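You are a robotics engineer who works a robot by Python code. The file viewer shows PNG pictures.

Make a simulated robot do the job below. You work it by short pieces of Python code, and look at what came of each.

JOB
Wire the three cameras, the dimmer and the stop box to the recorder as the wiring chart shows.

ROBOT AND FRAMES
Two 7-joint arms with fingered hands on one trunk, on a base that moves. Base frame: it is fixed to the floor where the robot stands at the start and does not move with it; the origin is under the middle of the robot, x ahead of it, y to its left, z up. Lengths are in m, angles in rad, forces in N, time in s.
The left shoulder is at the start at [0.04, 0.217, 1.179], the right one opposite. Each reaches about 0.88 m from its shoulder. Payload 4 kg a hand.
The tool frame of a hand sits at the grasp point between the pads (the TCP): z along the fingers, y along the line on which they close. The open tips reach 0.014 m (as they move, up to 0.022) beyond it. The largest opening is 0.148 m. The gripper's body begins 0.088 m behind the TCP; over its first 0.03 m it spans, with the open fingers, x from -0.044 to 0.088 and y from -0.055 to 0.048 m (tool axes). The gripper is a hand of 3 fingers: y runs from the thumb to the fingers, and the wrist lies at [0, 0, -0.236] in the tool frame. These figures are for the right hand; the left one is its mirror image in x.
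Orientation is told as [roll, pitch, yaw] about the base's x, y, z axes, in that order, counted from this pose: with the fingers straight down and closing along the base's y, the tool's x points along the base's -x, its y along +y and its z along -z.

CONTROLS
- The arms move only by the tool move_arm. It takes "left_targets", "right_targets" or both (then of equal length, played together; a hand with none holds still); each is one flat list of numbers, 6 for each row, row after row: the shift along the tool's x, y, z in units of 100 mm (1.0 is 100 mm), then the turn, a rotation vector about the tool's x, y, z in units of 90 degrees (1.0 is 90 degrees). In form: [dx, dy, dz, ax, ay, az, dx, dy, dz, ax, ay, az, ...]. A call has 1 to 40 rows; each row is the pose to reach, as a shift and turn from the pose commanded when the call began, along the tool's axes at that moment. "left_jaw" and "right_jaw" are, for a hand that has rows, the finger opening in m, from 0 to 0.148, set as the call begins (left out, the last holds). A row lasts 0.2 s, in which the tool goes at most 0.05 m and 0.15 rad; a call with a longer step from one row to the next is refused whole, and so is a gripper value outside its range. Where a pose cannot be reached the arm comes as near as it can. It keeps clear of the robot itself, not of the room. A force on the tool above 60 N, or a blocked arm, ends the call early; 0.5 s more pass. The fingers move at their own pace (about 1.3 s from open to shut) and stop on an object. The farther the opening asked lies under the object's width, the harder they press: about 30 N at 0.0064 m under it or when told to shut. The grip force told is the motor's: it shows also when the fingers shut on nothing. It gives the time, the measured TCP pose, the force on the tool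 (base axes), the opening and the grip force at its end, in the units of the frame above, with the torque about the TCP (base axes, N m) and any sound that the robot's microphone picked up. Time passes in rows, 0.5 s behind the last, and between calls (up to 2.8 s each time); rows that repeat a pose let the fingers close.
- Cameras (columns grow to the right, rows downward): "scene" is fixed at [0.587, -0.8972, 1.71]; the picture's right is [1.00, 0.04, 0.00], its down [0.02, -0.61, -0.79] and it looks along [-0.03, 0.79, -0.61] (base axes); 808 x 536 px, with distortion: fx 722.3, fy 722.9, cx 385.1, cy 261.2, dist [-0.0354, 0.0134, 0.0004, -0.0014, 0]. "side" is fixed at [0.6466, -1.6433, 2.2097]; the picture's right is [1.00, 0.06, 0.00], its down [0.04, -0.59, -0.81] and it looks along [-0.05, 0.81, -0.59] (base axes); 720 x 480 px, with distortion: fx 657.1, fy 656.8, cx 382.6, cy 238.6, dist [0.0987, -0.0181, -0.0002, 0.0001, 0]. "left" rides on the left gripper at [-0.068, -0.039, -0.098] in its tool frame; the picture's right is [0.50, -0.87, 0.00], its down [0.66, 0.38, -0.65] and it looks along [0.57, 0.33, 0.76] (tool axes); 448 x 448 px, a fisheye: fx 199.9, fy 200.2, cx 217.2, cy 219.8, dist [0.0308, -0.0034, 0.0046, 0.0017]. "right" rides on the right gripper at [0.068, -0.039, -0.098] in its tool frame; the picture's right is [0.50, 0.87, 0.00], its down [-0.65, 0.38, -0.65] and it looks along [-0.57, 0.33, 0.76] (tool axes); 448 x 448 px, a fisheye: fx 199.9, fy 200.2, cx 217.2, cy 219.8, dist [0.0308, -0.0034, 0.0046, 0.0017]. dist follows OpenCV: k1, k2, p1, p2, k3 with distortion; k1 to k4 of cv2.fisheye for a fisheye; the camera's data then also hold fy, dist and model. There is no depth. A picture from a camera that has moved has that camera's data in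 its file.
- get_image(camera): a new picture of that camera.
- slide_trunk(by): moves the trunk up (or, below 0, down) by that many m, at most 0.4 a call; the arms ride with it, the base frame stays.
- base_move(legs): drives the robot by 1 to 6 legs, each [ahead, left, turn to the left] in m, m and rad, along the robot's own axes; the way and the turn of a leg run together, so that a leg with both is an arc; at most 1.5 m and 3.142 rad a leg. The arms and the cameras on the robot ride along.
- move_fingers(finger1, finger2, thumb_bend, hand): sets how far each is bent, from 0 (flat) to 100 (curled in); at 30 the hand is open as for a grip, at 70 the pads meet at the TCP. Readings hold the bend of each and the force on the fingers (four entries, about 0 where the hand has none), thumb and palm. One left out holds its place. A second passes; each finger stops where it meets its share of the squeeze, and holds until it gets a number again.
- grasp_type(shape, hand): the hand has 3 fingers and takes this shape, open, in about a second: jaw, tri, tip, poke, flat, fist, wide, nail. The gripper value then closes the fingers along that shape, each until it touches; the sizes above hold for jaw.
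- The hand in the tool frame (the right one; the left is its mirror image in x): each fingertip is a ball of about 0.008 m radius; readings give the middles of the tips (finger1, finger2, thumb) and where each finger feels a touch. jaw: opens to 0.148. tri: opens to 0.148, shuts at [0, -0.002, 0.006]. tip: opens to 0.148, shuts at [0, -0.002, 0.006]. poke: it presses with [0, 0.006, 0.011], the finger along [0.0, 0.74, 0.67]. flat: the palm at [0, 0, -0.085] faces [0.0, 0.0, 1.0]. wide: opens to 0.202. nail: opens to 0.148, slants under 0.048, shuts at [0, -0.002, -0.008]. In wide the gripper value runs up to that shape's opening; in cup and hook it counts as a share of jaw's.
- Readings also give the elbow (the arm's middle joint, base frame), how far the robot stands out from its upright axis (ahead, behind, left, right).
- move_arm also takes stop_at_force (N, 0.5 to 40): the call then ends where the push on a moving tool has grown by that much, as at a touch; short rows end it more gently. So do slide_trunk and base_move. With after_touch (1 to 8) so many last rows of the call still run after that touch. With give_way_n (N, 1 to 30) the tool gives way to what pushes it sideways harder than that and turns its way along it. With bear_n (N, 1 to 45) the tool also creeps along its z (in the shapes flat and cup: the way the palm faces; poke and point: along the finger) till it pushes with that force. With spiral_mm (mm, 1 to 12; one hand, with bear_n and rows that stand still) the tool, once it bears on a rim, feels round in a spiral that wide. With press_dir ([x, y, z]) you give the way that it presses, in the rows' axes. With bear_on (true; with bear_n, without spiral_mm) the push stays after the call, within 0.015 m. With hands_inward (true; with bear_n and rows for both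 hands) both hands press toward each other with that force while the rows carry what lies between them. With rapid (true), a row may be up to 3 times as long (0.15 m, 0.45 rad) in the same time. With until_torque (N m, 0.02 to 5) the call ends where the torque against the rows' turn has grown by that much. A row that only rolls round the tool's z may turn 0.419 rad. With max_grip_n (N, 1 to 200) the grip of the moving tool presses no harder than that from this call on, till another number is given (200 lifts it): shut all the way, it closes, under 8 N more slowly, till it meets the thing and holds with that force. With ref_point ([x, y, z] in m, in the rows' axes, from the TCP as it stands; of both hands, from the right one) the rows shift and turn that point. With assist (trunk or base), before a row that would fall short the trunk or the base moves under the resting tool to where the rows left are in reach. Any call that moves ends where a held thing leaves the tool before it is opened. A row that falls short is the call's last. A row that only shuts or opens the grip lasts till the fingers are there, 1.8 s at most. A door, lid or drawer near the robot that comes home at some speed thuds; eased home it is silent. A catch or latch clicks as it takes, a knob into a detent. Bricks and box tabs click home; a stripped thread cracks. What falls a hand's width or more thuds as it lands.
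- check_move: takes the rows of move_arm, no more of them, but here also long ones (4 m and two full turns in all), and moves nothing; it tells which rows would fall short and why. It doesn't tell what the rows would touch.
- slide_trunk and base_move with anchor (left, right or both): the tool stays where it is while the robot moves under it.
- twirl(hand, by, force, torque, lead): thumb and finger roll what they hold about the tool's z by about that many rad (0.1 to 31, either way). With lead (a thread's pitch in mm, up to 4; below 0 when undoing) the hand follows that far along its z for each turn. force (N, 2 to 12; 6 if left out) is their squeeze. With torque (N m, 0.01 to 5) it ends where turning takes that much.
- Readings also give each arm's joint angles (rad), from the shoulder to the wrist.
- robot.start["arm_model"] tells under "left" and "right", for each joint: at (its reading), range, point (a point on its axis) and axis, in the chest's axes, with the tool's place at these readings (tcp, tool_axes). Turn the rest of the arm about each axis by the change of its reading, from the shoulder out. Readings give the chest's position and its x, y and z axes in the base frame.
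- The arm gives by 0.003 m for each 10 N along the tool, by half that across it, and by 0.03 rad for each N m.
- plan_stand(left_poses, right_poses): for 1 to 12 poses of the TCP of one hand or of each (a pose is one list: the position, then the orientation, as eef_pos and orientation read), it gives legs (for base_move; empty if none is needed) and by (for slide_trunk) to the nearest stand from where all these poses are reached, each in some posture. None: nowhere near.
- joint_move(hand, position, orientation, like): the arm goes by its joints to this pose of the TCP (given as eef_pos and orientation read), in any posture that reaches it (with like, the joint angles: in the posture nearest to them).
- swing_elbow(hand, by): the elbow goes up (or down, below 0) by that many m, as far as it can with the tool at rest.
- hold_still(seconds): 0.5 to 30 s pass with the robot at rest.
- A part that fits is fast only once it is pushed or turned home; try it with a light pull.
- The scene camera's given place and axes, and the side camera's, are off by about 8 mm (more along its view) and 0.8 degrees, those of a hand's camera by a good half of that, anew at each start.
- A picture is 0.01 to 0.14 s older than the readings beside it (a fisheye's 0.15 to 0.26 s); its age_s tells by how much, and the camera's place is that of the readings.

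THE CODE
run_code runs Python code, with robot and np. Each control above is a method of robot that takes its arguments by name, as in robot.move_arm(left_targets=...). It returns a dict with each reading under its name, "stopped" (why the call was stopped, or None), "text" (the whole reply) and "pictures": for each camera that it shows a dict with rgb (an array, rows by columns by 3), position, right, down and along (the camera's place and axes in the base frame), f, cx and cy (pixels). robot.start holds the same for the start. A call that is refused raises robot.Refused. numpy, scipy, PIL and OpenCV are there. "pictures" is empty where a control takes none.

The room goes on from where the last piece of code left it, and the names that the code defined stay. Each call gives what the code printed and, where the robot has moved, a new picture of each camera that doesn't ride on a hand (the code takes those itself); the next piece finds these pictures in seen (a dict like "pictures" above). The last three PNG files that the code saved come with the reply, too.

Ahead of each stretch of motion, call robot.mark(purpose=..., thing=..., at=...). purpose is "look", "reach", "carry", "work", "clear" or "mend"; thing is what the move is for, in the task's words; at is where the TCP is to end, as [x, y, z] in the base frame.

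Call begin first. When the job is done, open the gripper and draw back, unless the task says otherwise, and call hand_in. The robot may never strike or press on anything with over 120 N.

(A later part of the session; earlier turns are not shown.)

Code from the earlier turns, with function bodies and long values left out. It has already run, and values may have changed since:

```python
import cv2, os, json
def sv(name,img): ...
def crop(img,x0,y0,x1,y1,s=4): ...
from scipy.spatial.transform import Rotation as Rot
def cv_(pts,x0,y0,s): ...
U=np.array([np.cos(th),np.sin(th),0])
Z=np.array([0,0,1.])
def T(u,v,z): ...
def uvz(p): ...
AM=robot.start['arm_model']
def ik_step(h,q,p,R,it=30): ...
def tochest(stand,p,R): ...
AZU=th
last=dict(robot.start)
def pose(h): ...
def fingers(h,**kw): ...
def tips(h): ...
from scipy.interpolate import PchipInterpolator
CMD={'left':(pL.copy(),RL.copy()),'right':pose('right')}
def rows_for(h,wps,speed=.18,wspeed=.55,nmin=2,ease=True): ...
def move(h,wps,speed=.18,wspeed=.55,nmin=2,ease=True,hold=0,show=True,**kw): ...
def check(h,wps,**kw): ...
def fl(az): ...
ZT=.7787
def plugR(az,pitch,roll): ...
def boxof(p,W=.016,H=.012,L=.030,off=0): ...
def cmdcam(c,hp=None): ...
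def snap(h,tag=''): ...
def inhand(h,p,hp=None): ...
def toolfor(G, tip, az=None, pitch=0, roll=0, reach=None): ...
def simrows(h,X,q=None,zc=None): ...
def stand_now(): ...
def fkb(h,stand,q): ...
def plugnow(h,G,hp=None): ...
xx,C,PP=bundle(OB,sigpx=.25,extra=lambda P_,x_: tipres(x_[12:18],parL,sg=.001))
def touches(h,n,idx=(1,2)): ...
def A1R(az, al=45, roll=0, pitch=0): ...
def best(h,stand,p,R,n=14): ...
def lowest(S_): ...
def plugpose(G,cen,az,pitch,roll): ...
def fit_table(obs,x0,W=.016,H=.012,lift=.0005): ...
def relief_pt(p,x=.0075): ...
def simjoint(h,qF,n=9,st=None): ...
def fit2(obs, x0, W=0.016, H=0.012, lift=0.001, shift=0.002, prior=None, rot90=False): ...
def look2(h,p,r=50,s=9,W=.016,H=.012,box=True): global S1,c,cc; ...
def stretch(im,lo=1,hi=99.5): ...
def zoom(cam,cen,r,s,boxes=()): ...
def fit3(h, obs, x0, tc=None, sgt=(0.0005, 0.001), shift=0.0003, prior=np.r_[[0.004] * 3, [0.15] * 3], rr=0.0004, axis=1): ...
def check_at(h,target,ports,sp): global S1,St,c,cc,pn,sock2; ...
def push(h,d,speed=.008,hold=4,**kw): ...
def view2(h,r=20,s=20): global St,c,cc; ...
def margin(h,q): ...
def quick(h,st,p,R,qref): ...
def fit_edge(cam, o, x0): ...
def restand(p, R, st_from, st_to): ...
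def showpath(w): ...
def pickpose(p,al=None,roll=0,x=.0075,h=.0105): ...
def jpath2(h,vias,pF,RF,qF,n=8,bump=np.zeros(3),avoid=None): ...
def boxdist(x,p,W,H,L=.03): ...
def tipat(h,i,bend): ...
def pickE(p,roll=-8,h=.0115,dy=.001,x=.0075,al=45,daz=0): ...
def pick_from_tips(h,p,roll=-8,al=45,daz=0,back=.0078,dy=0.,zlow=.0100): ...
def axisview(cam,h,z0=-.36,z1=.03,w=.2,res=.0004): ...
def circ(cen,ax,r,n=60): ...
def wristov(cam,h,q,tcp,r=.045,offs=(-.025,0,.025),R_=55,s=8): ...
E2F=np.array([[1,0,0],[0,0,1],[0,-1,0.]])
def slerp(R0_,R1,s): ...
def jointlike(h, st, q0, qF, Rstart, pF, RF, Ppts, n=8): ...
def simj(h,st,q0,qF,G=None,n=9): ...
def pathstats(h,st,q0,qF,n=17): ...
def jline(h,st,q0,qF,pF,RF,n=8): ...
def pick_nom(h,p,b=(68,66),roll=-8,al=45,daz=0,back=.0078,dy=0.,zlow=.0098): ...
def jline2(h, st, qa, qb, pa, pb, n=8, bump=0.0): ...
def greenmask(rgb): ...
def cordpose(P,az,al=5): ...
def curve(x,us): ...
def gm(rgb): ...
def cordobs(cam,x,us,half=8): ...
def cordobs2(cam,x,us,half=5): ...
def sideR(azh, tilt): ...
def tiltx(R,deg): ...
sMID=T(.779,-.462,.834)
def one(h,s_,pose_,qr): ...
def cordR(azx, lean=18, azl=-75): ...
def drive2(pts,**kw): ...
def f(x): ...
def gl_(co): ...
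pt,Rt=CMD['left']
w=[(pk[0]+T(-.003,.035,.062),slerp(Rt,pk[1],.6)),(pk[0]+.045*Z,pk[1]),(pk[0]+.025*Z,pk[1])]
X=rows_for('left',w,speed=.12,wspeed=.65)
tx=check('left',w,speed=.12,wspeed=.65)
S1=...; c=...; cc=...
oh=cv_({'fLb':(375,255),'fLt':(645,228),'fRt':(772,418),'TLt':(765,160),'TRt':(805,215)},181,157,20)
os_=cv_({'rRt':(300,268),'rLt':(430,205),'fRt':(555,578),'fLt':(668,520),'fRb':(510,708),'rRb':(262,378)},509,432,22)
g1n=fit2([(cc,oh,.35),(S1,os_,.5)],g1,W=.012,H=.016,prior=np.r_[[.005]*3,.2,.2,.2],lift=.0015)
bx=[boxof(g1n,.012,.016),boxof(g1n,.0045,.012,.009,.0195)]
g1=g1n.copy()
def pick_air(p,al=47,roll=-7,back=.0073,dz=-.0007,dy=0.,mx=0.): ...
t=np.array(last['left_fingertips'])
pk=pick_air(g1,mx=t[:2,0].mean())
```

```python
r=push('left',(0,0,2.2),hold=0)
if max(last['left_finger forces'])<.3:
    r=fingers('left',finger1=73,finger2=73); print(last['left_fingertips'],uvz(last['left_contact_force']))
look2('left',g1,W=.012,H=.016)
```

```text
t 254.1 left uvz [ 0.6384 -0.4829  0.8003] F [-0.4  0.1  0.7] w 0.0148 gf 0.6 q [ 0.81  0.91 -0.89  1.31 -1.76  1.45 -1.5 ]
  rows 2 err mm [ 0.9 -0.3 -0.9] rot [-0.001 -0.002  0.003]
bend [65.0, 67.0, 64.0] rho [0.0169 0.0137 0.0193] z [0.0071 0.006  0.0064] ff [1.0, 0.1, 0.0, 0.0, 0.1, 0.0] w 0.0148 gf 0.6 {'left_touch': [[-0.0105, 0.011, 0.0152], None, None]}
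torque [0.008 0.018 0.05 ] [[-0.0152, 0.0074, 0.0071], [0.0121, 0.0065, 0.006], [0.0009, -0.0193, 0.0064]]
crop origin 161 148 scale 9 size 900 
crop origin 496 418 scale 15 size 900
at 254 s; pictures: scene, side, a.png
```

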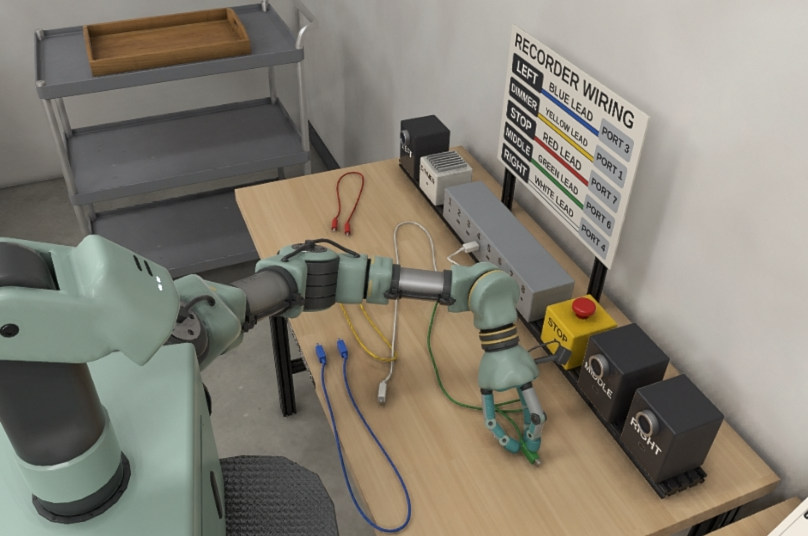

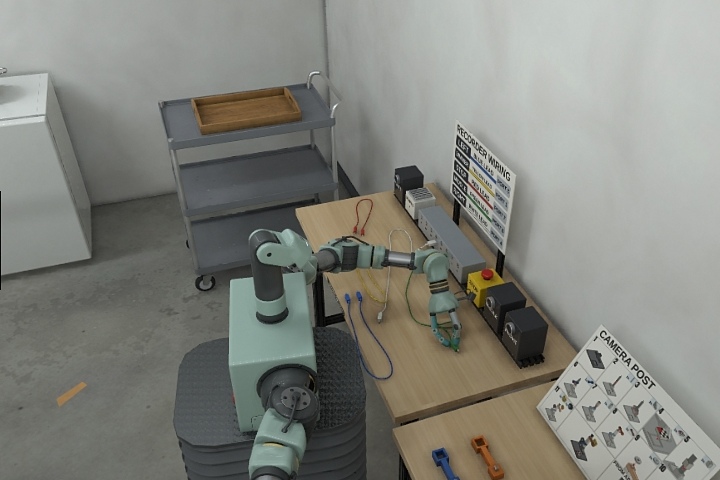

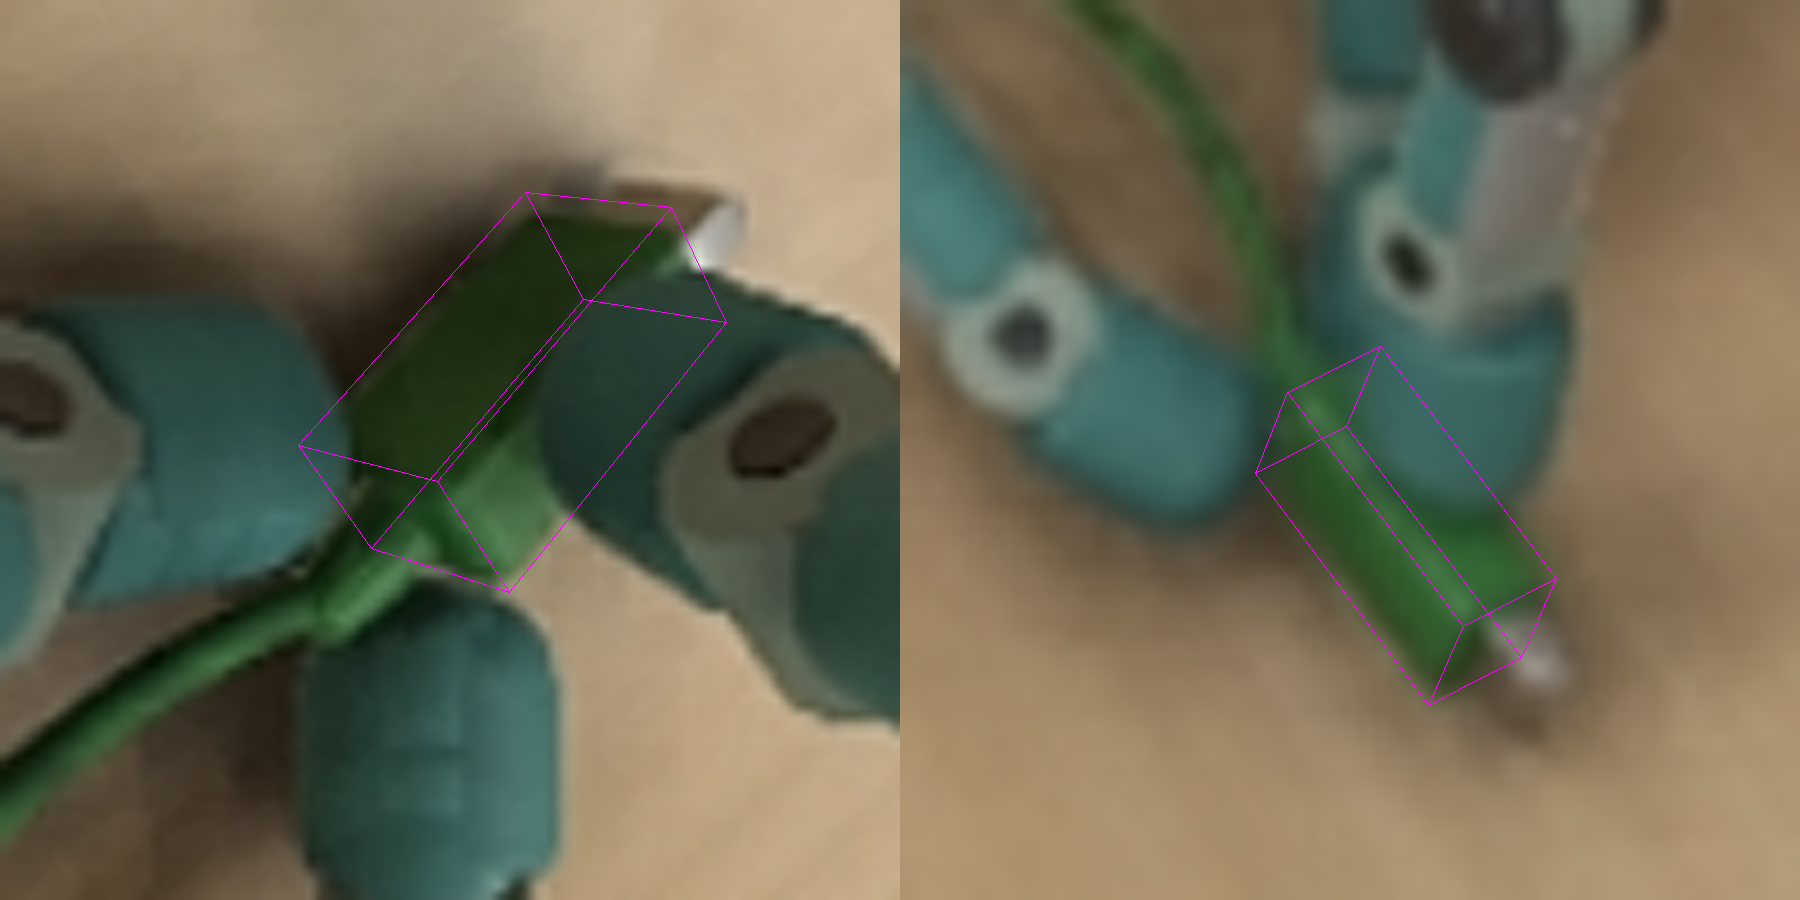

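```python
p_,R_=pose('left'); pt,Rt=CMD['left']
for nm,v in(('touch',last['left_touch'][0]),('tip1',last['left_fingertips'][0]),('tip2',last['left_fingertips'][1])):
    P=pt+Rt@np.array(v); print(nm,round((P[2]-ZT)*1000,1),((P-g1[:3])@plugR(*g1[3:6])*1000).round(1))
c0=c; c=snap('left','g'); cc=cmdcam(c)
sv('a.png',np.hstack([stretch(crop(c0['rgb'],130,150,250,270,7)),stretch(crop(c['rgb'],130,150,250,270,7))]))
```

```text
touch 2.7 [-19.    9.8 -10. ]
tip1 10.6 [-22.5  15.5  -2.5]
tip2 15.3 [-22.7 -11.4   2.2]
at 254 s; pictures: a.png
```

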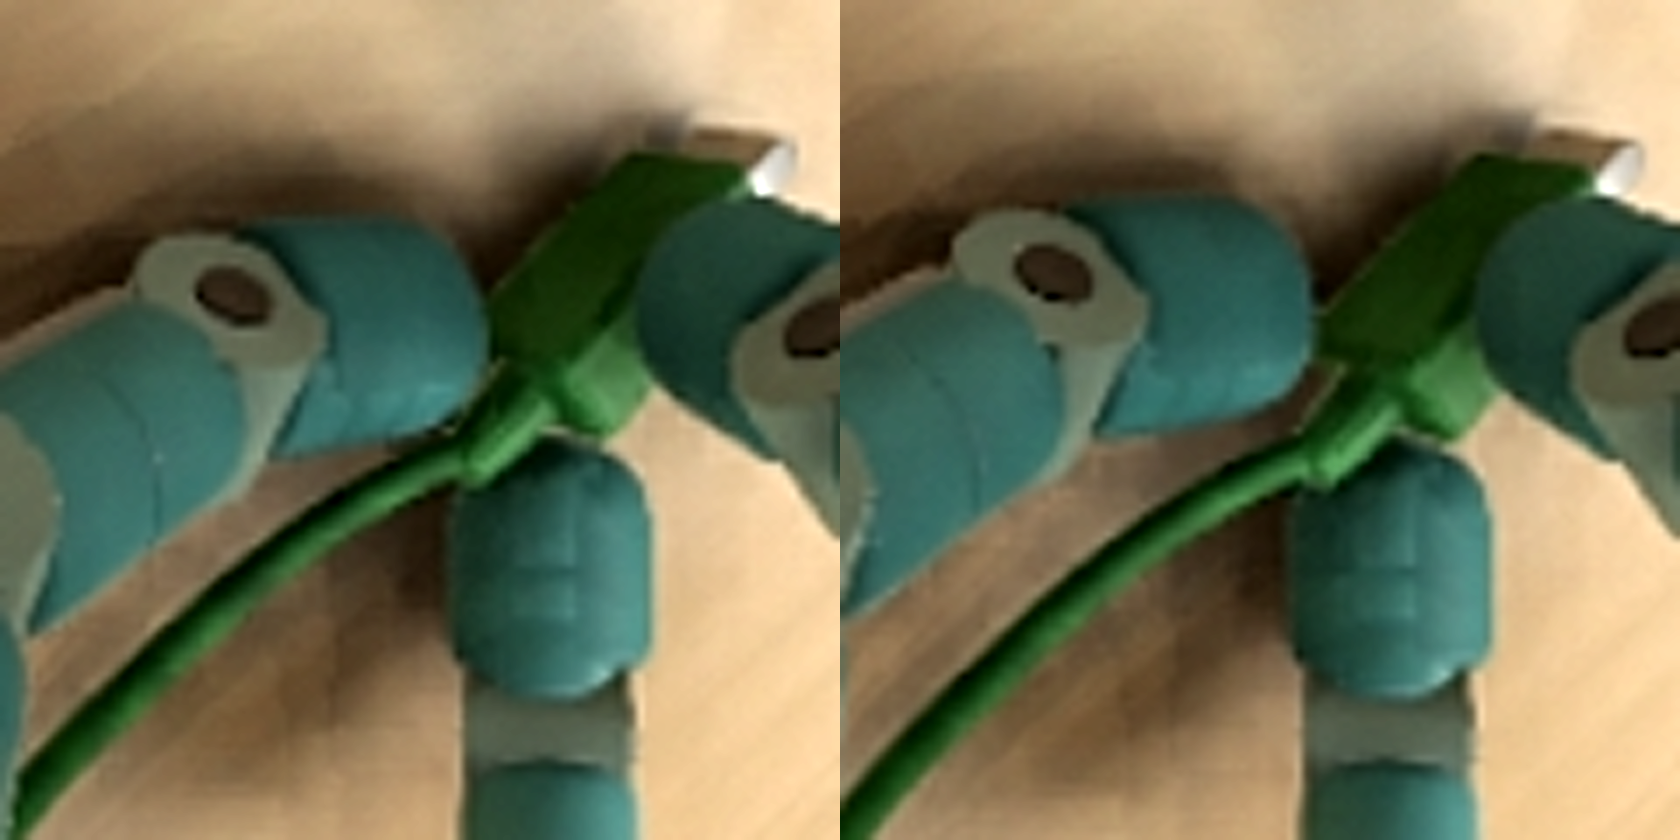

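```python
r=fingers('left',finger1=67); print(last['left_fingertips'])
t=np.array(last['left_fingertips'])
if max(last['left_finger forces'])<.3 and abs(t[0,0]+t[1,0])<.002:
    r=fingers('left',finger1=73,finger2=73); print(last['left_fingertips'],uvz(last['left_contact_force']))
look2('left',g1,W=.012,H=.016)
```

```text
bend [67.0, 67.0, 64.0] rho [0.014  0.0137 0.0193] z [0.0066 0.006  0.0064] ff [0.1, 0.0, 0.0, 0.0, 0.0, 0.0] w 0.0132 gf 0.1 {'left_touch': [[-0.0105, 0.011, 0.0152], None, None]}
[[-0.0122, 0.0069, 0.0066], [0.0121, 0.0065, 0.006], [0.0009, -0.0193, 0.0064]]
bend [70.0, 70.0, 64.0] rho [0.0075 0.0095 0.0195] z [0.0044 0.0047 0.0057] ff [12.7, 13.8, 0.0, 0.0, 1.0, 0.0] w 0.0097 gf 14.1 {'left_touch': [[-0.0032, 0.002, 0.0063], [0.0045, 0.0019, 0.0058], [-0.0005, -0.0147, 0.0106]]}
[[-0.0072, 0.0021, 0.0044], [0.009, 0.0029, 0.0047], [0.0007, -0.0195, 0.0057]] [ 0.2185 -0.7498 -0.2   ]
crop origin 161 148 scale 9 size 900 
crop origin 496 418 scale 15 size 900
at 256 s; pictures: scene, side, a.png
```

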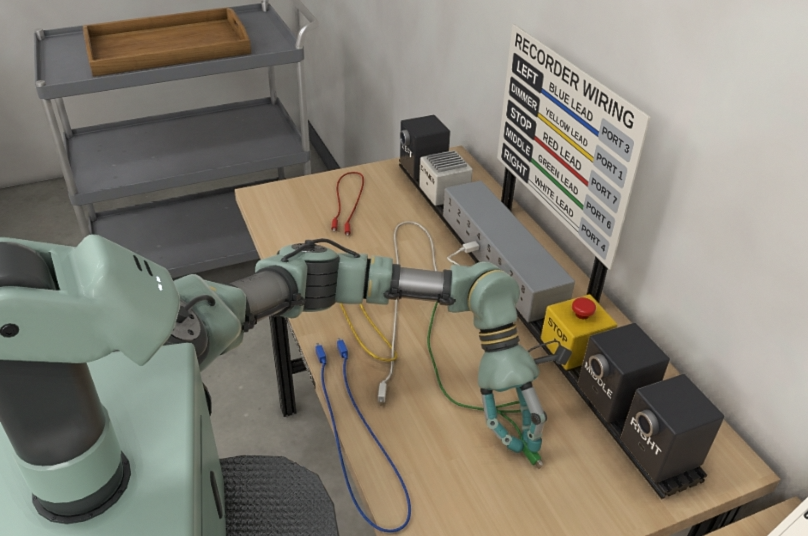

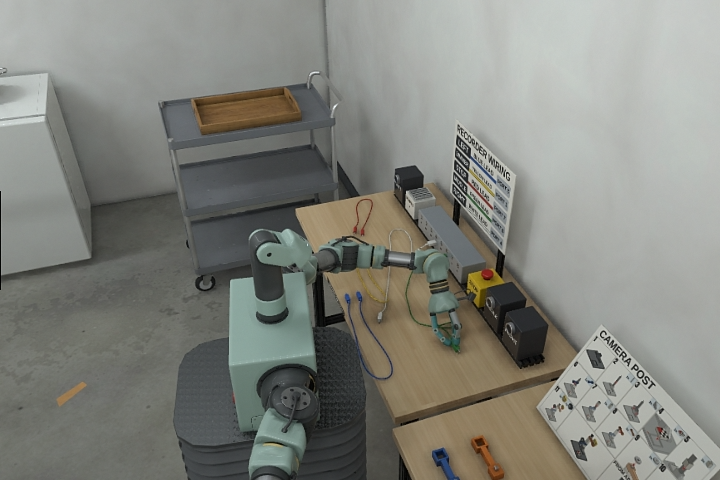

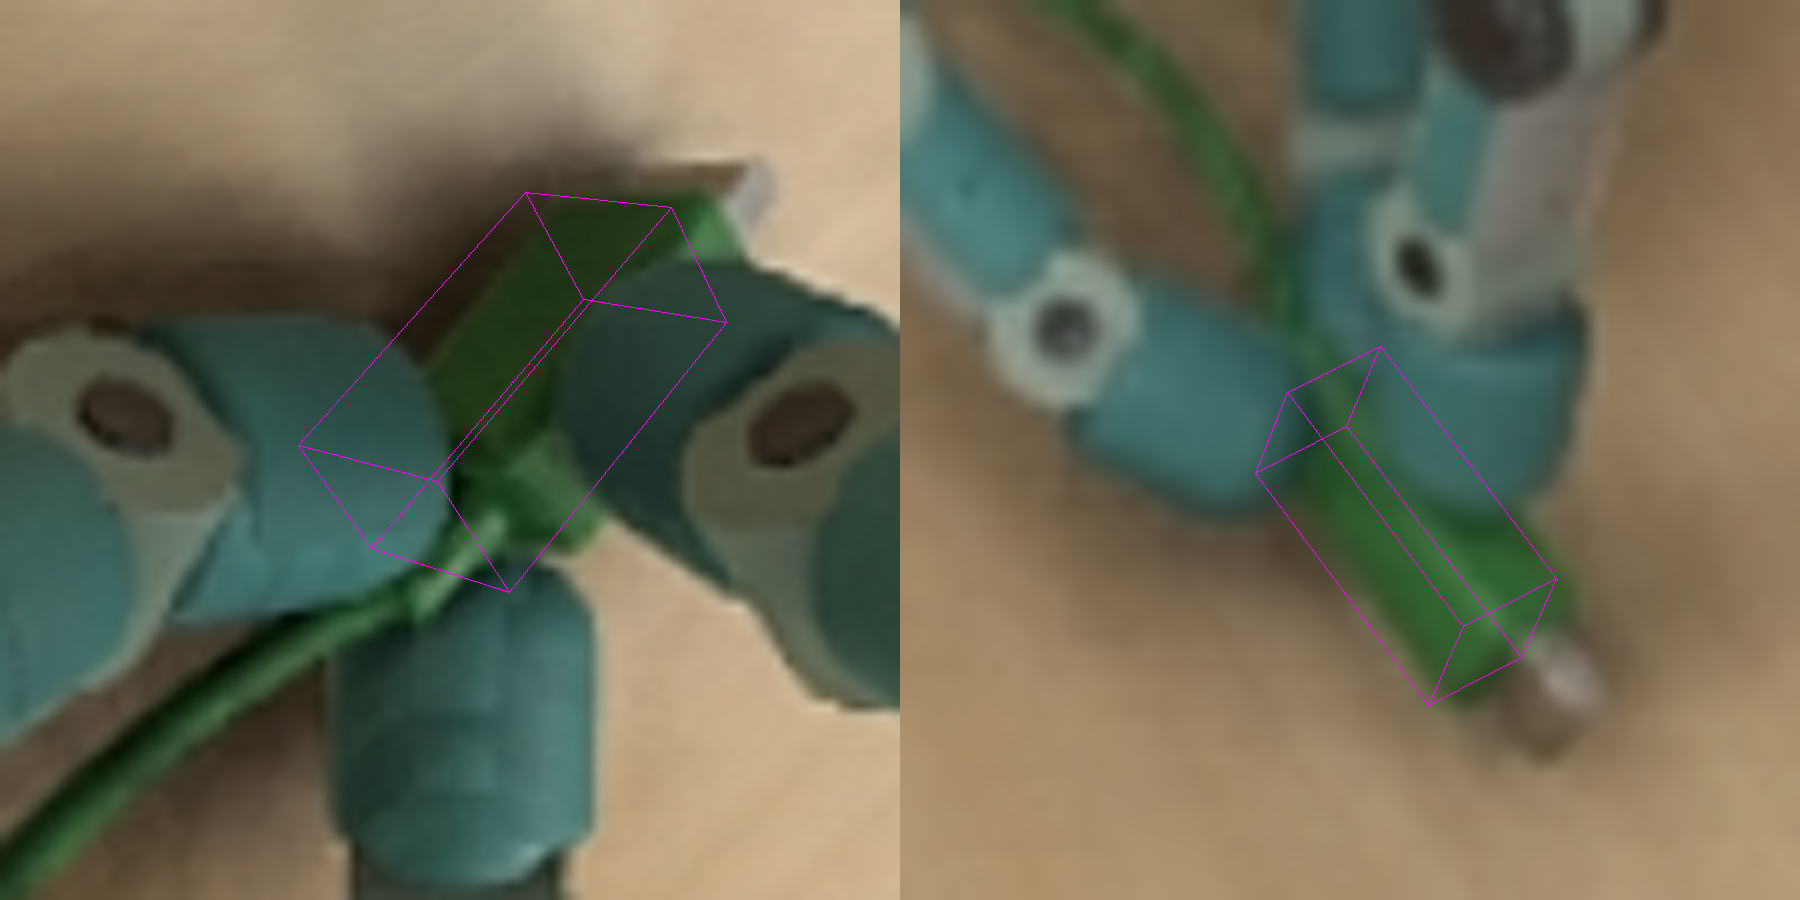

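```python
robot.mark(purpose='carry',thing='green lead plug to the MIDDLE camera',at=[float(a) for a in T(.71,-.47,.835)])
pt,Rt=CMD['left']; gq=g1.copy(); gq[:3]+=plugR(*g1[3:6])@np.array([.003,0,.002]); Ge=inhand('left',gq)
r=move('left',[(pt+T(-.005,0,.055),Rt)],speed=.07,hold=2)
tips('left'); print(last['left_fingertips'])
gl=plugnow('left',Ge)
c=snap('left','g'); cc=cmdcam(c); S1=dict(C['S'],rgb=robot.get_image(camera='scene')['pictures']['scene']['rgb'])
sv('a.png',np.hstack([zoom(cc,gl[:3],30,15),zoom(S1,gl[:3],22,20)[:880].repeat(1,0) if False else cv2.resize(zoom(S1,gl[:3],25,18),(900,900))]))
```

```text
t 258.0 left uvz [ 0.633  -0.4822  0.8567] F [-0.  -0.3 -0.9] w 0.0096 gf 13.6 q [ 0.87  0.98 -0.88  1.44 -1.76  1.51 -1.4 ]
  rows 6 err mm [0.5 0.4 0.5] rot [-0.001 -0.002  0.003]
bend [70.0, 70.0, 64.0] rho [0.0081 0.0086 0.0195] z [0.0056 0.0049 0.0057] ff [12.8, 13.9, 0.0, 0.1, 0.9, 0.2] w 0.0096 gf 13.6 {'left_touch': [[-0.003, 0.0024, 0.0065], [0.0048, 0.0021, 0.0061], [-0.0004, -0.0142, 0.0094]]}
[[-0.0076, 0.0028, 0.0056], [0.0084, 0.0018, 0.0049], [0.0007, -0.0195, 0.0057]]
crop origin 193 157 scale 15 size 900 
crop origin 508 407 scale 18 size 900
at 258 s; pictures: scene, side, a.png
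```

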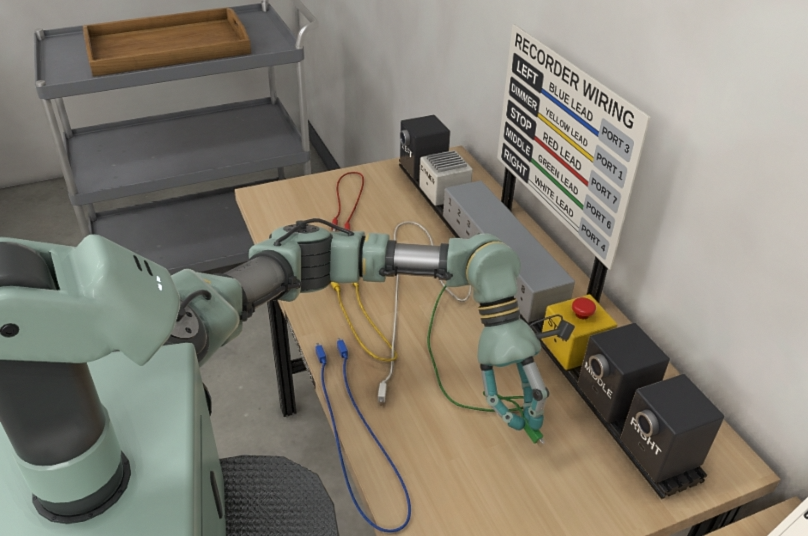

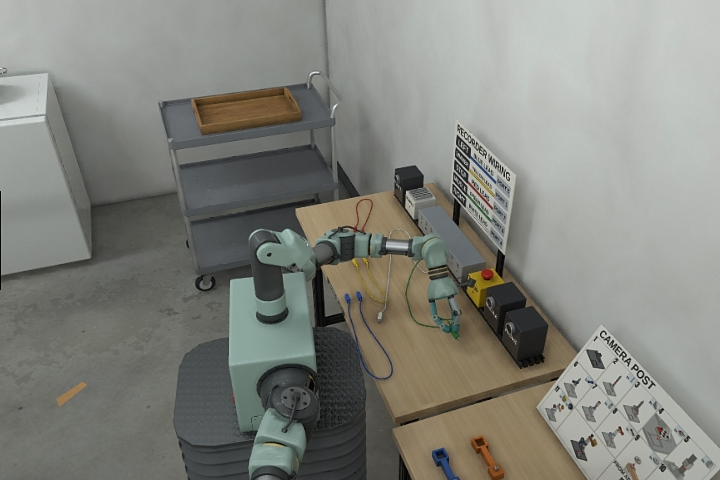

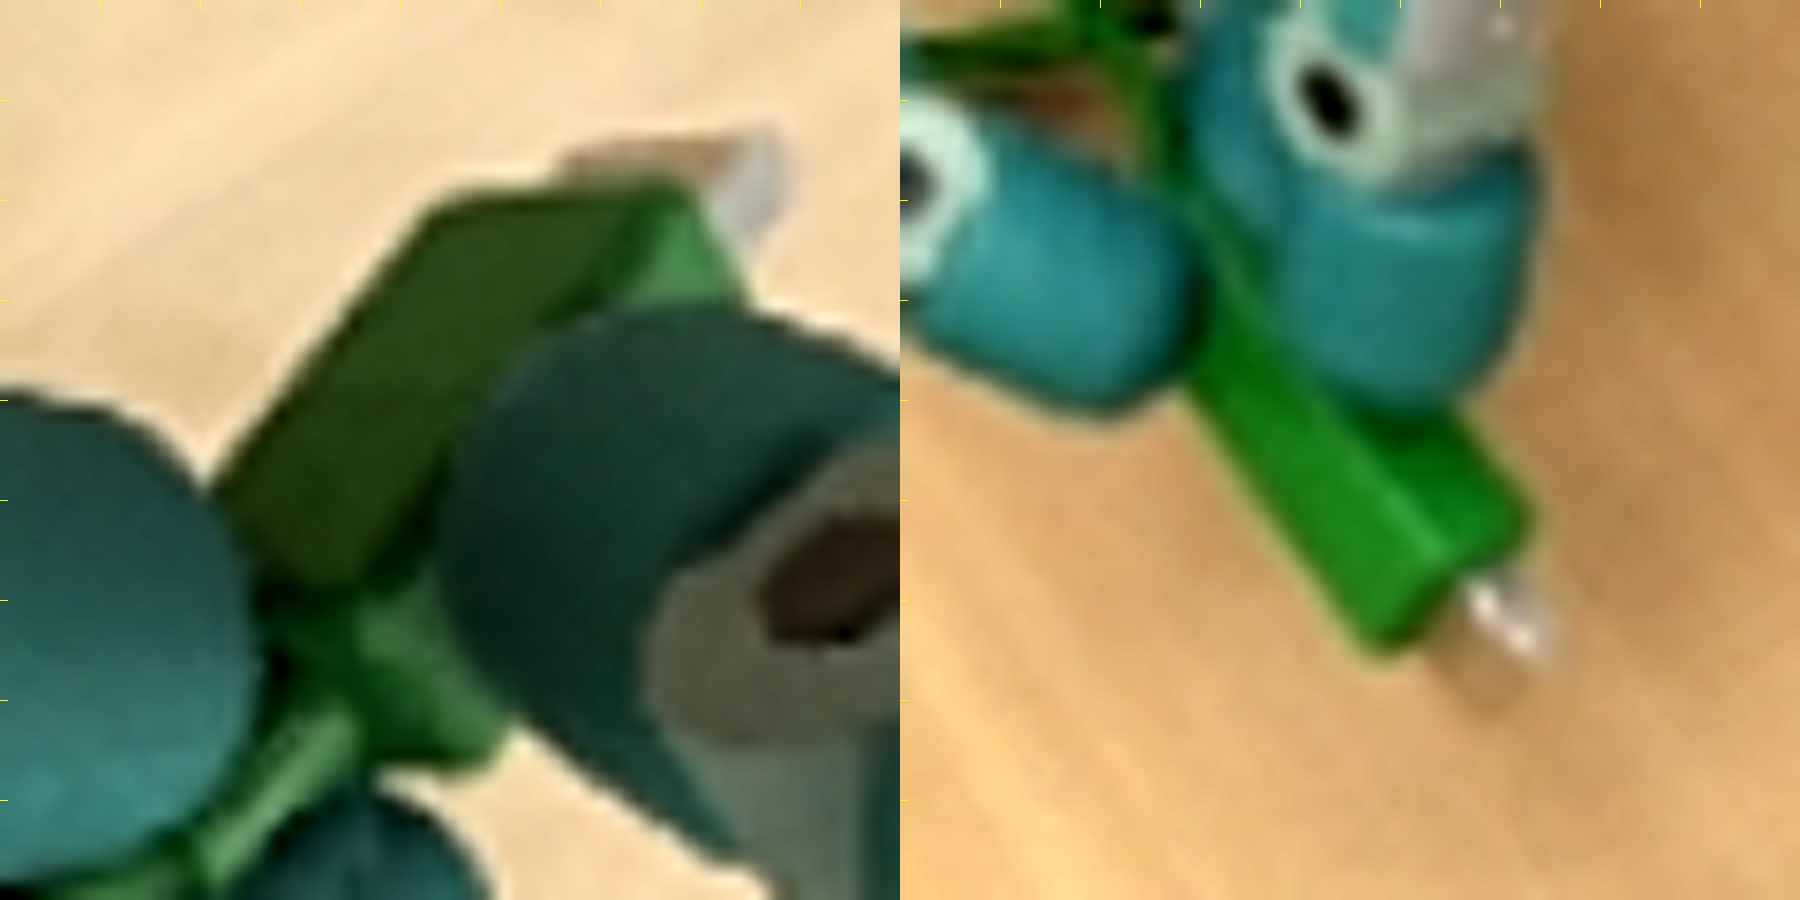

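```python
oh=cv_({'fLb':(442,195),'fLt':(680,178),'rLt':(358,618),'rRt':(495,765),'TLb':(570,150),'TLt':(765,122),'TRt':(792,180)},193,157,15)
os_=cv_({'fRt':(555,568),'fLt':(638,520),'fRb':(475,665),'rRb':(280,385),'TRb':(590,720),'TRt':(640,660)},508,407,18)
gh=fit2([(cc,oh,.35),(S1,os_,.5)],gl,W=.012,H=.016,prior=np.r_[[.01]*3,.3,.3,.3],lift=0,shift=.002)
pt,Rt=CMD['left']
print([(((pt+Rt@np.array(t))-gh[:3])@plugR(*gh[3:6])*1000).round(1) for t in last['left_fingertips']])
print([(((pt+Rt@np.array(t))-gh[:3])@plugR(*gh[3:6])*1000).round(1) for t in touches('left',2,(0,1,2))])
Ge=inhand('left',gh); print(Ge[0],Ge[1].round(3)); G=(Ge[0].copy(),Ge[1]@E2F)
sock=sMID.copy(); pi=toolfor(G,sock-.022*U); print(uvz(pi[0]),'wrist',uvz(pi[0]-.236*pi[1][:,2]))
st=stand_now(); q0=np.array(last['left_joint angles'])
for fr,pA in((.5,T(.66,-.47,.90)),(.5,T(.68,-.48,.92)),(.6,T(.68,-.48,.90))):
    Rr=slerp(Rt,pi[1],fr)
    for ref in([1.1,1.0,-1.5,1.9,0.8,-1.2,-2.3],[1.1,1.0,-1.0,1.9,-2.5,1.2,0.5]):
        q,e=ik_step('left',np.array(ref),*tochest(st,pA,Rr),80); print(fr,q.round(2),round(e,4),'dip %.3f off %.3f minz %.3f elbow %.2f umax %.2f'%pathstats('left',st,q0,q))
print(best('left',st,*pi,n=20))
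```

```text
centre [ 0.632  -0.5085  0.8433] az -82.2 pitch -14.4 roll -5.8 rms 1.26 sd [0.3 0.8 0.9] [0.5 0.5 0.9] shift [2.  2.7 2.3]
[array([-25.1,  10.8,   0.8]), array([-25.3,  -5.2,   2.3]), array([-11.9,   2.7,  18.8])]
[array([-24.2,   6.3,   0.9]), array([-24.5,  -1.4,   1.5]), array([-11.4,   3.7,  12.2])]
[ 0.0029 -0.0114  0.0265] [[-0.011 -1.     0.022]
 [-0.594 -0.011 -0.804]
 [ 0.804 -0.022 -0.594]]
[ 0.7049 -0.4685  0.8374] wrist [ 0.5152 -0.6087  0.8425]
0.5 [ 1.31  1.03 -1.59  2.09  1.02 -1.49 -2.46] 0.0 dip 0.000 off 0.183 minz 0.861 elbow 1.05 umax 0.75
0.5 [ 1.82  0.91 -2.3   2.09 -2.84  1.22  0.28] 0.0233 dip 0.020 off 0.025 minz 0.841 elbow 1.05 umax 0.65
0.5 [ 1.37  0.99 -1.59  2.03  1.09 -1.5  -2.49] 0.0 dip 0.000 off 0.155 minz 0.861 elbow 1.05 umax 0.76
0.5 [ 1.69  0.94 -2.02  2.03 -2.84  1.31  0.05] 0.0002 dip 0.012 off 0.024 minz 0.849 elbow 1.05 umax 0.68
0.6 [ 1.23  0.9  -1.56  2.05  0.92 -1.76 -2.28] 0.0 dip 0.000 off 0.172 minz 0.861 elbow 1.05 umax 0.76
0.6 [ 1.93  0.6  -2.55  2.06 -2.84  1.36  0.62] 0.064 dip 0.039 off 0.058 minz 0.823 elbow 1.05 umax 0.65
{1: (np.float64(0.7), [0.42, 0.3, -0.72, 1.45, 1.56, 1.73, -0.55]), -1: (np.float64(0.62), [0.76, 0.48, -1.38, 1.45, 0.2, -2.24, -2.05])}
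at 258 s; pictures: none, as the robot has not moved
```

```python
from scipy.optimize import minimize
def hand_keys(h,t,R):
    sx=-1 if h=='left' else 1
    P=np.array([[0,-.03,.045],[0,-.035,0],[0,-.05,-.04],[.045,.027,-.04],[-.045,.027,-.04],[sx*.068,-.039,-.098],[0,0,-.11],[0,0,-.236]]); rr=np.array([.012,.012,.012,.012,.012,.025,.05,.05])
    return t+P@R.T,rr
def spline_q(qs,n):
    qs=np.array(qs); d=np.r_[0,np.cumsum(np.linalg.norm(np.diff(qs,axis=0),axis=1))]; return PchipInterpolator(d,qs)(np.linspace(0,d[-1],n))
def plan_flip(h,st,q0,qF,umax=.745,ztop=.95,zmin=.805,extra=None,seed=0,x0=None):
    rg=np.array(AM[h]['range'])
    def cost(x,verbose=False):
        qS=np.r_[x[:5],0,x[5]]; Q=spline_q([q0,qS,qF],15); c_=0; prev=None
        for i,q in enumerate(Q):
            t,R,pts,axs=fkb(h,st,q); P,rr=hand_keys(h,t,R); u=P@U
            if 0<i<len(Q)-1:
                c_+=400*np.sum(np.clip(np.minimum(u+rr-umax,ztop+rr-P[:,2]),0,None)**2)+400*np.sum(np.clip(zmin+rr-P[:,2],0,None)**2)+100*max(0,.93-pts[3][2])**2
                c_+=5*np.sum(np.clip(.2-np.minimum(q-rg[:,0],rg[:,1]-q),0,None)**2)
                if extra: c_+=extra(t,R,pts)
            if prev: c_+=np.linalg.norm(t-prev[0])+.12*Rot.from_matrix(R@prev[1].T).magnitude()+.03*np.linalg.norm(q-prev[2])
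            prev=(t,R,q)
        return c_
    m=(q0+qF)/2; xs=np.r_[m[:5],m[6]] if x0 is None else x0
    so=minimize(cost,xs,method='Powell',options=dict(maxiter=12,xtol=1e-2,ftol=1e-3)); qS=np.r_[so.x[:5],0,so.x[5]]; print('cost %.3f'%so.fun,qS.round(2)); return qS
def qpath(h,st,qs,pF,n=12):
    Q=spline_q(qs,n+1); t0,R0_=fkb(h,st,Q[0])[:2]; t1=fkb(h,st,Q[-1])[0]; dr=Rot.from_matrix(CMD[h][1]@R0_.T).as_rotvec(); w=[]
    for q,s in zip(Q[1:-1],np.linspace(0,1,n+1)[1:-1]):
        t,R=fkb(h,st,q)[:2]; w.append((t+(CMD[h][0]-t0)*(1-s)+(pF[0]-t1)*s,Rot.from_rotvec(dr*(1-s)).as_matrix()@R))
    return w+[pF]
pA=(pi[0]-.03*U+.03*Z,slerp(CMD['left'][1],pi[1],.85))
qF,e=ik_step('left',np.array([0.95,0.6,-1.6,1.8,0.6,-2.2,-1.9]),*tochest(st,*pA),80); print(qF.round(2),e)
qS=plan_flip('left',st,q0,qF)
w=qpath('left',st,[q0,qS,qF],pA)+[pi]
for p,R in w: print(uvz(p).round(3),'tip',uvz(p+R@(G[0]+G[1][:,0]*.024)).round(3),'wrist',uvz(p-.236*R[:,2]).round(3),np.degrees(plugnow('left',G,(p,R))[3:]-[AZU,0,0]).round())
X=rows_for('left',w,speed=.15); print(len(X)); simrows('left',X); print(check('left',w,speed=.15))
```

```text
[ 0.95  0.69 -1.55  1.88  0.65 -2.33 -1.93] 2.2395886242728948e-05
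cost 1.041 [ 1.84  1.16 -2.37  1.84 -1.31  0.   -0.91]
[ 0.653 -0.479  0.862] tip [ 0.659 -0.524  0.836] wrist [ 0.622 -0.362  1.064] [-79. -23. -84.]
[ 0.656 -0.471  0.865] tip [ 0.666 -0.515  0.838] wrist [ 0.599 -0.364  1.067] [-76. -24. -76.]
[ 0.651 -0.467  0.871] tip [ 0.664 -0.512  0.846] wrist [ 0.572 -0.352  1.061] [-73. -20. -71.]
[ 0.654 -0.473  0.889] tip [ 0.671 -0.52   0.871] wrist [ 0.55  -0.341  1.054] [-70. -12. -66.]
[ 0.675 -0.486  0.928] tip [ 0.696 -0.534  0.921] wrist [ 0.539 -0.338  1.052] [-67.  -0. -59.]
[ 0.702 -0.497  0.979] tip [ 0.726 -0.544  0.984] wrist [ 0.536 -0.344  1.049] [-64.  12. -52.]
[ 0.724 -0.497  1.022] tip [ 0.751 -0.54   1.036] wrist [ 0.535 -0.358  1.042] [-61.  23. -44.]
[ 0.743 -0.488  1.048] tip [ 0.774 -0.525  1.069] wrist [ 0.534 -0.381  1.028] [-55.  30. -36.]
[ 0.756 -0.473  1.05 ] tip [ 0.792 -0.504  1.073] wrist [ 0.531 -0.416  1.009] [-45.  33. -30.]
[ 0.755 -0.462  1.02 ] tip [ 0.799 -0.484  1.04 ] wrist [ 0.522 -0.464  0.984] [-32.  28. -24.]
[ 0.732 -0.46   0.957] tip [ 0.782 -0.472  0.965] wrist [ 0.504 -0.521  0.957] [-19.  15. -19.]
[ 0.675 -0.468  0.867] tip [ 0.726 -0.47   0.854] wrist [ 0.476 -0.577  0.932] [ -8. -10. -11.]
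[ 0.705 -0.468  0.837] tip [ 0.757 -0.462  0.834] wrist [ 0.515 -0.609  0.842] [ 0. -0.  0.]
32
2 [ 0.96  0.96 -0.97  1.48 -1.93  1.46 -1.33] e 0.0000 elbow [ 0.38 -0.23  1.06] wrist [ 0.62 -0.36  1.06] ax6z -0.00
5 [ 0.83  1.08 -0.9   1.71 -2.02  1.18 -1.17] e 0.0000 elbow [ 0.34 -0.2   1.06] wrist [ 0.57 -0.35  1.06] ax6z 0.09
8 [ 0.63  1.12 -0.71  1.81 -1.92  0.8  -1.06] e 0.0000 elbow [ 0.31 -0.18  1.05] wrist [ 0.54 -0.34  1.05] ax6z -0.03
11 [ 0.53  1.05 -0.55  1.84 -1.99  0.46 -0.91] e 0.0000 elbow [ 0.3  -0.19  1.02] wrist [ 0.54 -0.35  1.05] ax6z -0.07
14 [ 0.37  0.71 -0.17  1.86 -2.52  0.46 -0.8 ] e 0.0000 elbow [ 0.3  -0.27  0.92] wrist [ 0.53 -0.38  1.03] ax6z -0.06
17 [ 0.36  0.13  0.24  1.87 -2.83  0.63 -1.36] e 0.0001 elbow [ 0.29 -0.45  0.85] wrist [ 0.53 -0.43  1.  ] ax6z -0.49
20 [ 0.52 -0.38  0.72  1.89 -2.84  0.74 -2.22] e 0.0229 elbow [ 0.3  -0.63  0.89] wrist [ 0.52 -0.47  0.98] ax6z -0.86
23 [ 0.58 -0.38  0.93  1.98 -2.84  0.62 -2.57] e 0.1833 elbow [ 0.32 -0.63  0.89] wrist [ 0.49 -0.42  0.98] ax6z -0.88
26 [ 0.66 -0.38  1.11  2.29 -2.84  0.59 -2.98] e 0.4159 elbow [ 0.34 -0.63  0.91] wrist [ 0.41 -0.39  1.03] ax6z -0.95
29 [ 0.6  -0.38  1.06  2.03 -2.84  0.18 -2.95] e 0.3802 elbow [ 0.32 -0.62  0.9 ] wrist [ 0.46 -0.4   0.97] ax6z -0.88
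31 [ 0.33 -0.38  0.49  1.45 -1.96 -0.5  -2.98] e 0.0467 elbow [ 0.25 -0.62  0.86] wrist [ 0.52 -0.57  0.84] ax6z -0.87
left hand would fall short: row 19, 20, 21, 22, 23, 24, 25, 26, 27, 28, 29, 30, 31, 32 (row 19: the arm would meet the robot's body; short by 0.007 m and 0.052 rad; another posture of the arm reaches the last pose; with assist the robot looks for a place from which the rows are in reach)
left fingertips at the last pose, as now bent (base frame): [[0.834, -0.141, 0.844], [0.834, -0.141, 0.828], [0.855, -0.151, 0.836]]
at 258 s; pictures: scene, side
```

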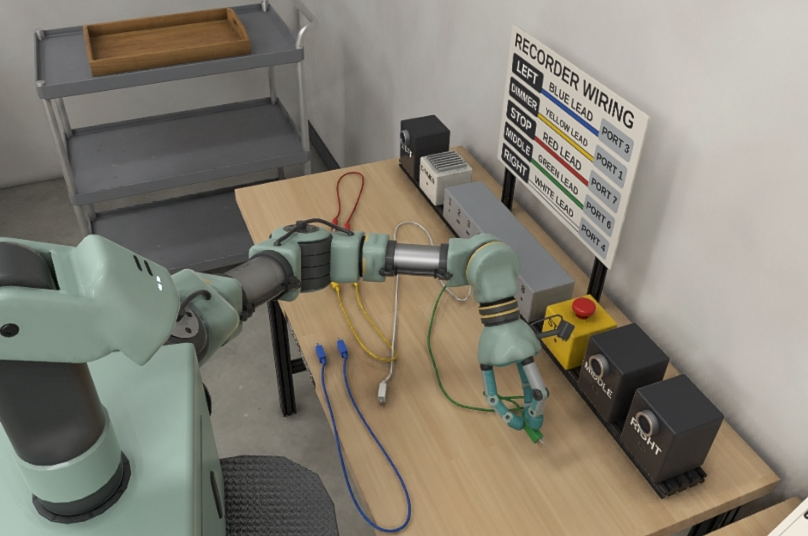

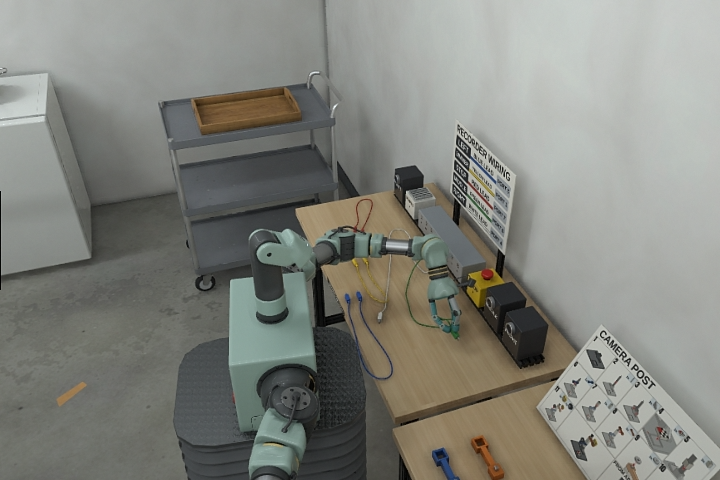

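```python
def simq(h,X,q=None,st=None):
    st=st or stand_now(); q=np.array(last[h+'_joint angles']) if q is None else q; p0,R0_=CMD[h]; Q=[];E=[]
    for row in X:
        q,e=ik_step(h,q,*tochest(st,p0+R0_@row[:3]/10,R0_@Rot.from_rotvec(row[3:]*np.pi/2).as_matrix()),25); Q.append(q); E.append(e)
    return np.array(Q),np.array(E)
def plan_flip(h,st,q0,qF,q3,umax=.745,ztop=.95,zmin=.805,extra=None,q5=None):
    rg=np.array(AM[h]['range']); mk=lambda x:np.array([x[0],x[1],q3,x[2],x[3],0,x[4]])
    def cost(x):
        Q=spline_q([q0,mk(x),qF],13); c_=0; prev=None
        for i,q in enumerate(Q):
            t,R,pts,axs=fkb(h,st,q); P,rr=hand_keys(h,t,R); u=P@U
            if 0<i<len(Q)-1:
                c_+=400*np.sum(np.clip(np.minimum(u+rr-umax,ztop+rr-P[:,2]),0,None)**2)+400*np.sum(np.clip(zmin+rr-P[:,2],0,None)**2)+100*max(0,.95-pts[3][2])**2
                c_+=5*np.sum(np.clip(.2-np.minimum(q-rg[:,0],rg[:,1]-q),0,None)**2)
                if extra: c_+=extra(t,R,pts)
            if prev: c_+=np.linalg.norm(t-prev[0])+.12*Rot.from_matrix(R@prev[1].T).magnitude()+.06*np.linalg.norm(q-prev[2])
            prev=(t,R,q)
        return c_+(0 if q5 is None else .3*(x[3]-q5)**2)
    m=(q0+qF)/2
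    so=minimize(cost,m[[0,1,3,4,6]],method='Powell',options=dict(maxiter=10,xtol=1e-2,ftol=1e-3)); return mk(so.x),so.fun
cands=[]
for q3 in(-1.0,-1.3,-1.6):
  for q5 in(-.8,-.2):
    qS,cs=plan_flip('left',st,q0,qF,q3,q5=q5,ztop=1.2)
    w=qpath('left',st,[q0,qS,qF],pA)+[pi]; X=rows_for('left',w,speed=.15); Q,E=simq('left',X)
    print(q3,q5,'cost %.2f'%cs,qS.round(2),'rows',len(X),'err %.4f'%E.max(),'end',Q[-1].round(2),'maxstep %.2f'%np.abs(np.diff(Q,axis=0)).max(),'S',uvz(fkb('left',st,qS)[0]).round(3)); cands.append(w)
```

```text
-1.0 -0.8 cost 1.04 [ 0.53  1.32 -1.    1.97 -1.01  0.   -1.72] rows 28 err 0.4299 end [ 0.34 -0.38  0.49  1.45 -1.96 -0.5  -2.98] maxstep 0.76 S [ 0.615 -0.482  0.914]
-1.0 -0.2 cost 1.16 [ 0.63  1.34 -1.    2.03 -0.57  0.   -2.21] rows 30 err 0.2958 end [ 1.53 -0.   -2.55  1.53 -2.84  2.08  0.67] maxstep 1.89 S [ 0.621 -0.496  0.971]
-1.3 -0.8 cost 0.95 [ 0.77  1.33 -1.3   1.96 -0.93  0.   -1.73] rows 27 err 0.4309 end [ 0.33 -0.38  0.49  1.45 -1.96 -0.5  -2.98] maxstep 0.75 S [ 0.605 -0.488  0.89 ]
-1.3 -0.2 cost 1.05 [ 0.83  1.36 -1.3   1.99 -0.66  0.   -1.75] rows 27 err 0.3153 end [ 1.53 -0.   -2.55  1.53 -2.84  2.08  0.67] maxstep 1.92 S [ 0.613 -0.483  0.926]
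-1.6 -0.8 cost 0.99 [ 0.95  1.36 -1.6   1.99 -0.63  0.   -1.74] rows 26 err 0.3084 end [ 1.53 -0.   -2.55  1.53 -2.84  2.08  0.67] maxstep 1.81 S [ 0.57  -0.48   0.853]
-1.6 -0.2 cost 1.01 [ 1.02  1.37 -1.6   1.99 -0.37  0.   -1.78] rows 27 err 0.2554 end [ 1.53 -0.   -2.55  1.53 -2.84  2.08  0.67] maxstep 1.82 S [ 0.588 -0.48   0.882]
at 258 s; pictures: none, as the robot has not moved
```

```python
def pathcost(h,st,w,Q,umax=.745,ztop=1.2,zmin=.805,skip=2):
    c_=0; prev=CMD[h]
    for i,(p,R) in enumerate(w):
        P,rr=hand_keys(h,p,R); u=P@U
        if 0<i<len(w)-skip: c_+=400*np.sum(np.clip(np.minimum(u+rr-umax,ztop+rr-P[:,2]),0,None)**2)+400*np.sum(np.clip(zmin+rr-P[:,2],0,None)**2)
        c_+=np.linalg.norm(p-prev[0])+.12*Rot.from_matrix(R@prev[1].T).magnitude(); prev=(p,R)
    return c_
def flip_search(h,st,q0,qF,pA,tail,qS0,sig,n=150,sign=-1,seed=0,tmax=50,**kw):
    import time; t0=time.time(); rng=np.random.default_rng(seed); out=[]
    for k in range(n):
        qS=qS0+rng.normal(0,1,7)*sig; qS[5]=0
        w=qpath(h,st,[q0,qS,qF],pA,n=10)+tail; cs=pathcost(h,st,w,None,**kw)
        if cs>kw.get('cmax',9) or (len(out)>8 and cs>sorted(o[0] for o in out)[8]): continue
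        X=rows_for(h,w,speed=.15)
        if len(X)>38: continue
        Q,E=simq(h,X)
        if E.max()<1e-3 and Q[-1,5]*sign>0:
            step=np.abs(np.diff(Q,axis=0)).max(); mg=min(margin(h,q) for q in Q); ez=min(fkb(h,st,q)[2][3][2] for q in Q[::3])
            out.append((cs+.5*max(0,step-.35)+max(0,.25-mg)+5*max(0,.95-ez),cs,step,mg,ez,qS,w))
        if time.time()-t0>tmax: break
    out.sort(key=lambda a:a[0])
    for o in out[:6]: print('score %.2f cost %.2f step %.2f margin %.2f elbow %.2f'%o[:5],o[5].round(2),'S',uvz(fkb(h,st,o[5])[0]).round(3))
    print(len(out),'of',k+1); return out
out=flip_search('left',st,q0,qF,pA,[pi],np.array([.75,1.25,-1.25,2.05,-.4,0,-2.1]),np.array([.15,.12,.25,.12,.45,0,.35]),n=400)
```

```text
score 1.60 cost 1.41 step 0.73 margin 0.32 elbow 0.99 [ 0.76  1.33 -1.    1.98  0.42  0.   -2.33] S [ 0.66  -0.485  1.03 ]
score 2.19 cost 1.91 step 0.92 margin 0.27 elbow 1.00 [ 0.78  1.35 -1.    1.88  0.5   0.   -2.23] S [ 0.691 -0.44   1.034]
score 5.62 cost 5.14 step 1.25 margin 0.22 elbow 1.04 [ 0.67  1.47 -1.18  2.04  0.25  0.   -1.97] S [ 0.594 -0.443  0.923]
score 6.86 cost 6.58 step 0.92 margin 0.29 elbow 1.00 [ 0.53  1.42 -0.98  2.01  0.55  0.   -2.5 ] S [ 0.61  -0.454  0.936]
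4 of 129
at 258 s; pictures: none, as the robot has not moved
```

```python
def steer(h,st,q0,qS,qF,pA,dth=.115,dp=.03,band=.35):
    sg=np.sign(q0[5]); q=q0.copy(); t0,R0_=fkb(h,st,q)[:2]; off=CMD[h][0]-t0; dr=Rot.from_matrix(CMD[h][1]@R0_.T).as_rotvec(); w=[]; Q=[q.copy()]; tp,Rp=t0,R0_
    for it in range(45):
        if q[5]*sg>band: d=np.r_[qS[:5],sg*band*.5,qS[6]]-q; d[2]=0
        elif q[5]*sg>-band: d=.25*(qF-q); d[2]=0; d[4]=0; d[6]=0; d[5]=-sg*.8
        else:
            d=qF-q
            if abs(q[5])>abs(qF[5])-.55: break
        d=.55*d/np.linalg.norm(d)+(.45*dprev if it else 0); d/=np.linalg.norm(d); dprev=d
        t,R=fkb(h,st,q+.1*d)[:2]; k=.1*min(dth/max(Rot.from_matrix(R@Rp.T).magnitude(),1e-6),dp/max(np.linalg.norm(t-tp),1e-6),2.5)
        t,R=fkb(h,st,q+k*d)[:2]; q,e=ik_step(h,q,*tochest(st,t,R),25); tp,Rp=t,R
        if e>1e-3: return None
        w.append((t+off,Rot.from_rotvec(dr).as_matrix()@R)); Q.append(q.copy())
    else: return None
    return w,np.array(Q)
def steer_search(h,st,q0,qF,pA,tail,qS0,sig,tmax=45,seed=0,**kw):
    import time; t0=time.time(); rng=np.random.default_rng(seed); out=[]; k=0
    while time.time()-t0<tmax:
        k+=1; base=qS0 if len(out)<6 or k%3==0 else out[rng.integers(min(3,len(out)))][5]
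        qS=base+rng.normal(0,1,7)*sig*(1 if base is qS0 else .35); res=steer(h,st,q0,qS,qF,pA)
        if res is None: continue
        w,Q=res; w=w+[pA]+tail; cs=pathcost(h,st,w,None,**kw); step=np.abs(np.diff(Q,axis=0)).max(); mg=min(margin(h,q) for q in Q); ez=min(fkb(h,st,q)[2][3][2] for q in Q[::3])
        out.append((cs+.5*max(0,step-.3)+max(0,.2-mg)+5*max(0,.95-ez),cs,step,mg,ez,qS,w,Q)); out.sort(key=lambda a:a[0])
    for o in out[:4]: print('score %.2f cost %.2f step %.2f margin %.2f elbow %.2f'%o[:5],o[5].round(2),len(o[6]))
    print(len(out),'of',k); return out
out=steer_search('left',st,q0,qF,pA,[pi],np.array([.75,1.3,-1.2,2.05,-.5,0,-2.1]),np.array([.2,.15,0,.15,.45,0,.35]))
w=out[0][6]
for p,R in w[::2]: print(uvz(p).round(3),'tip',uvz(p+R@(G[0]+G[1][:,0]*.024)).round(3),'wrist',uvz(p-.236*R[:,2]).round(3),np.degrees(plugnow('left',G,(p,R))[3:]-[AZU,0,0]).round())
X=rows_for('left',w,speed=.17,wspeed=.6); print(len(X)); simrows('left',X); print(check('left',w,speed=.17,wspeed=.6))
```

```text
0 of 179
Traceback (most recent call last):
  File "code219", line 27, in <module>
    w=out[0][6]
      ~~~^^^
IndexError: list index out of range
at 258 s; pictures: none, as the robot has not moved
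```

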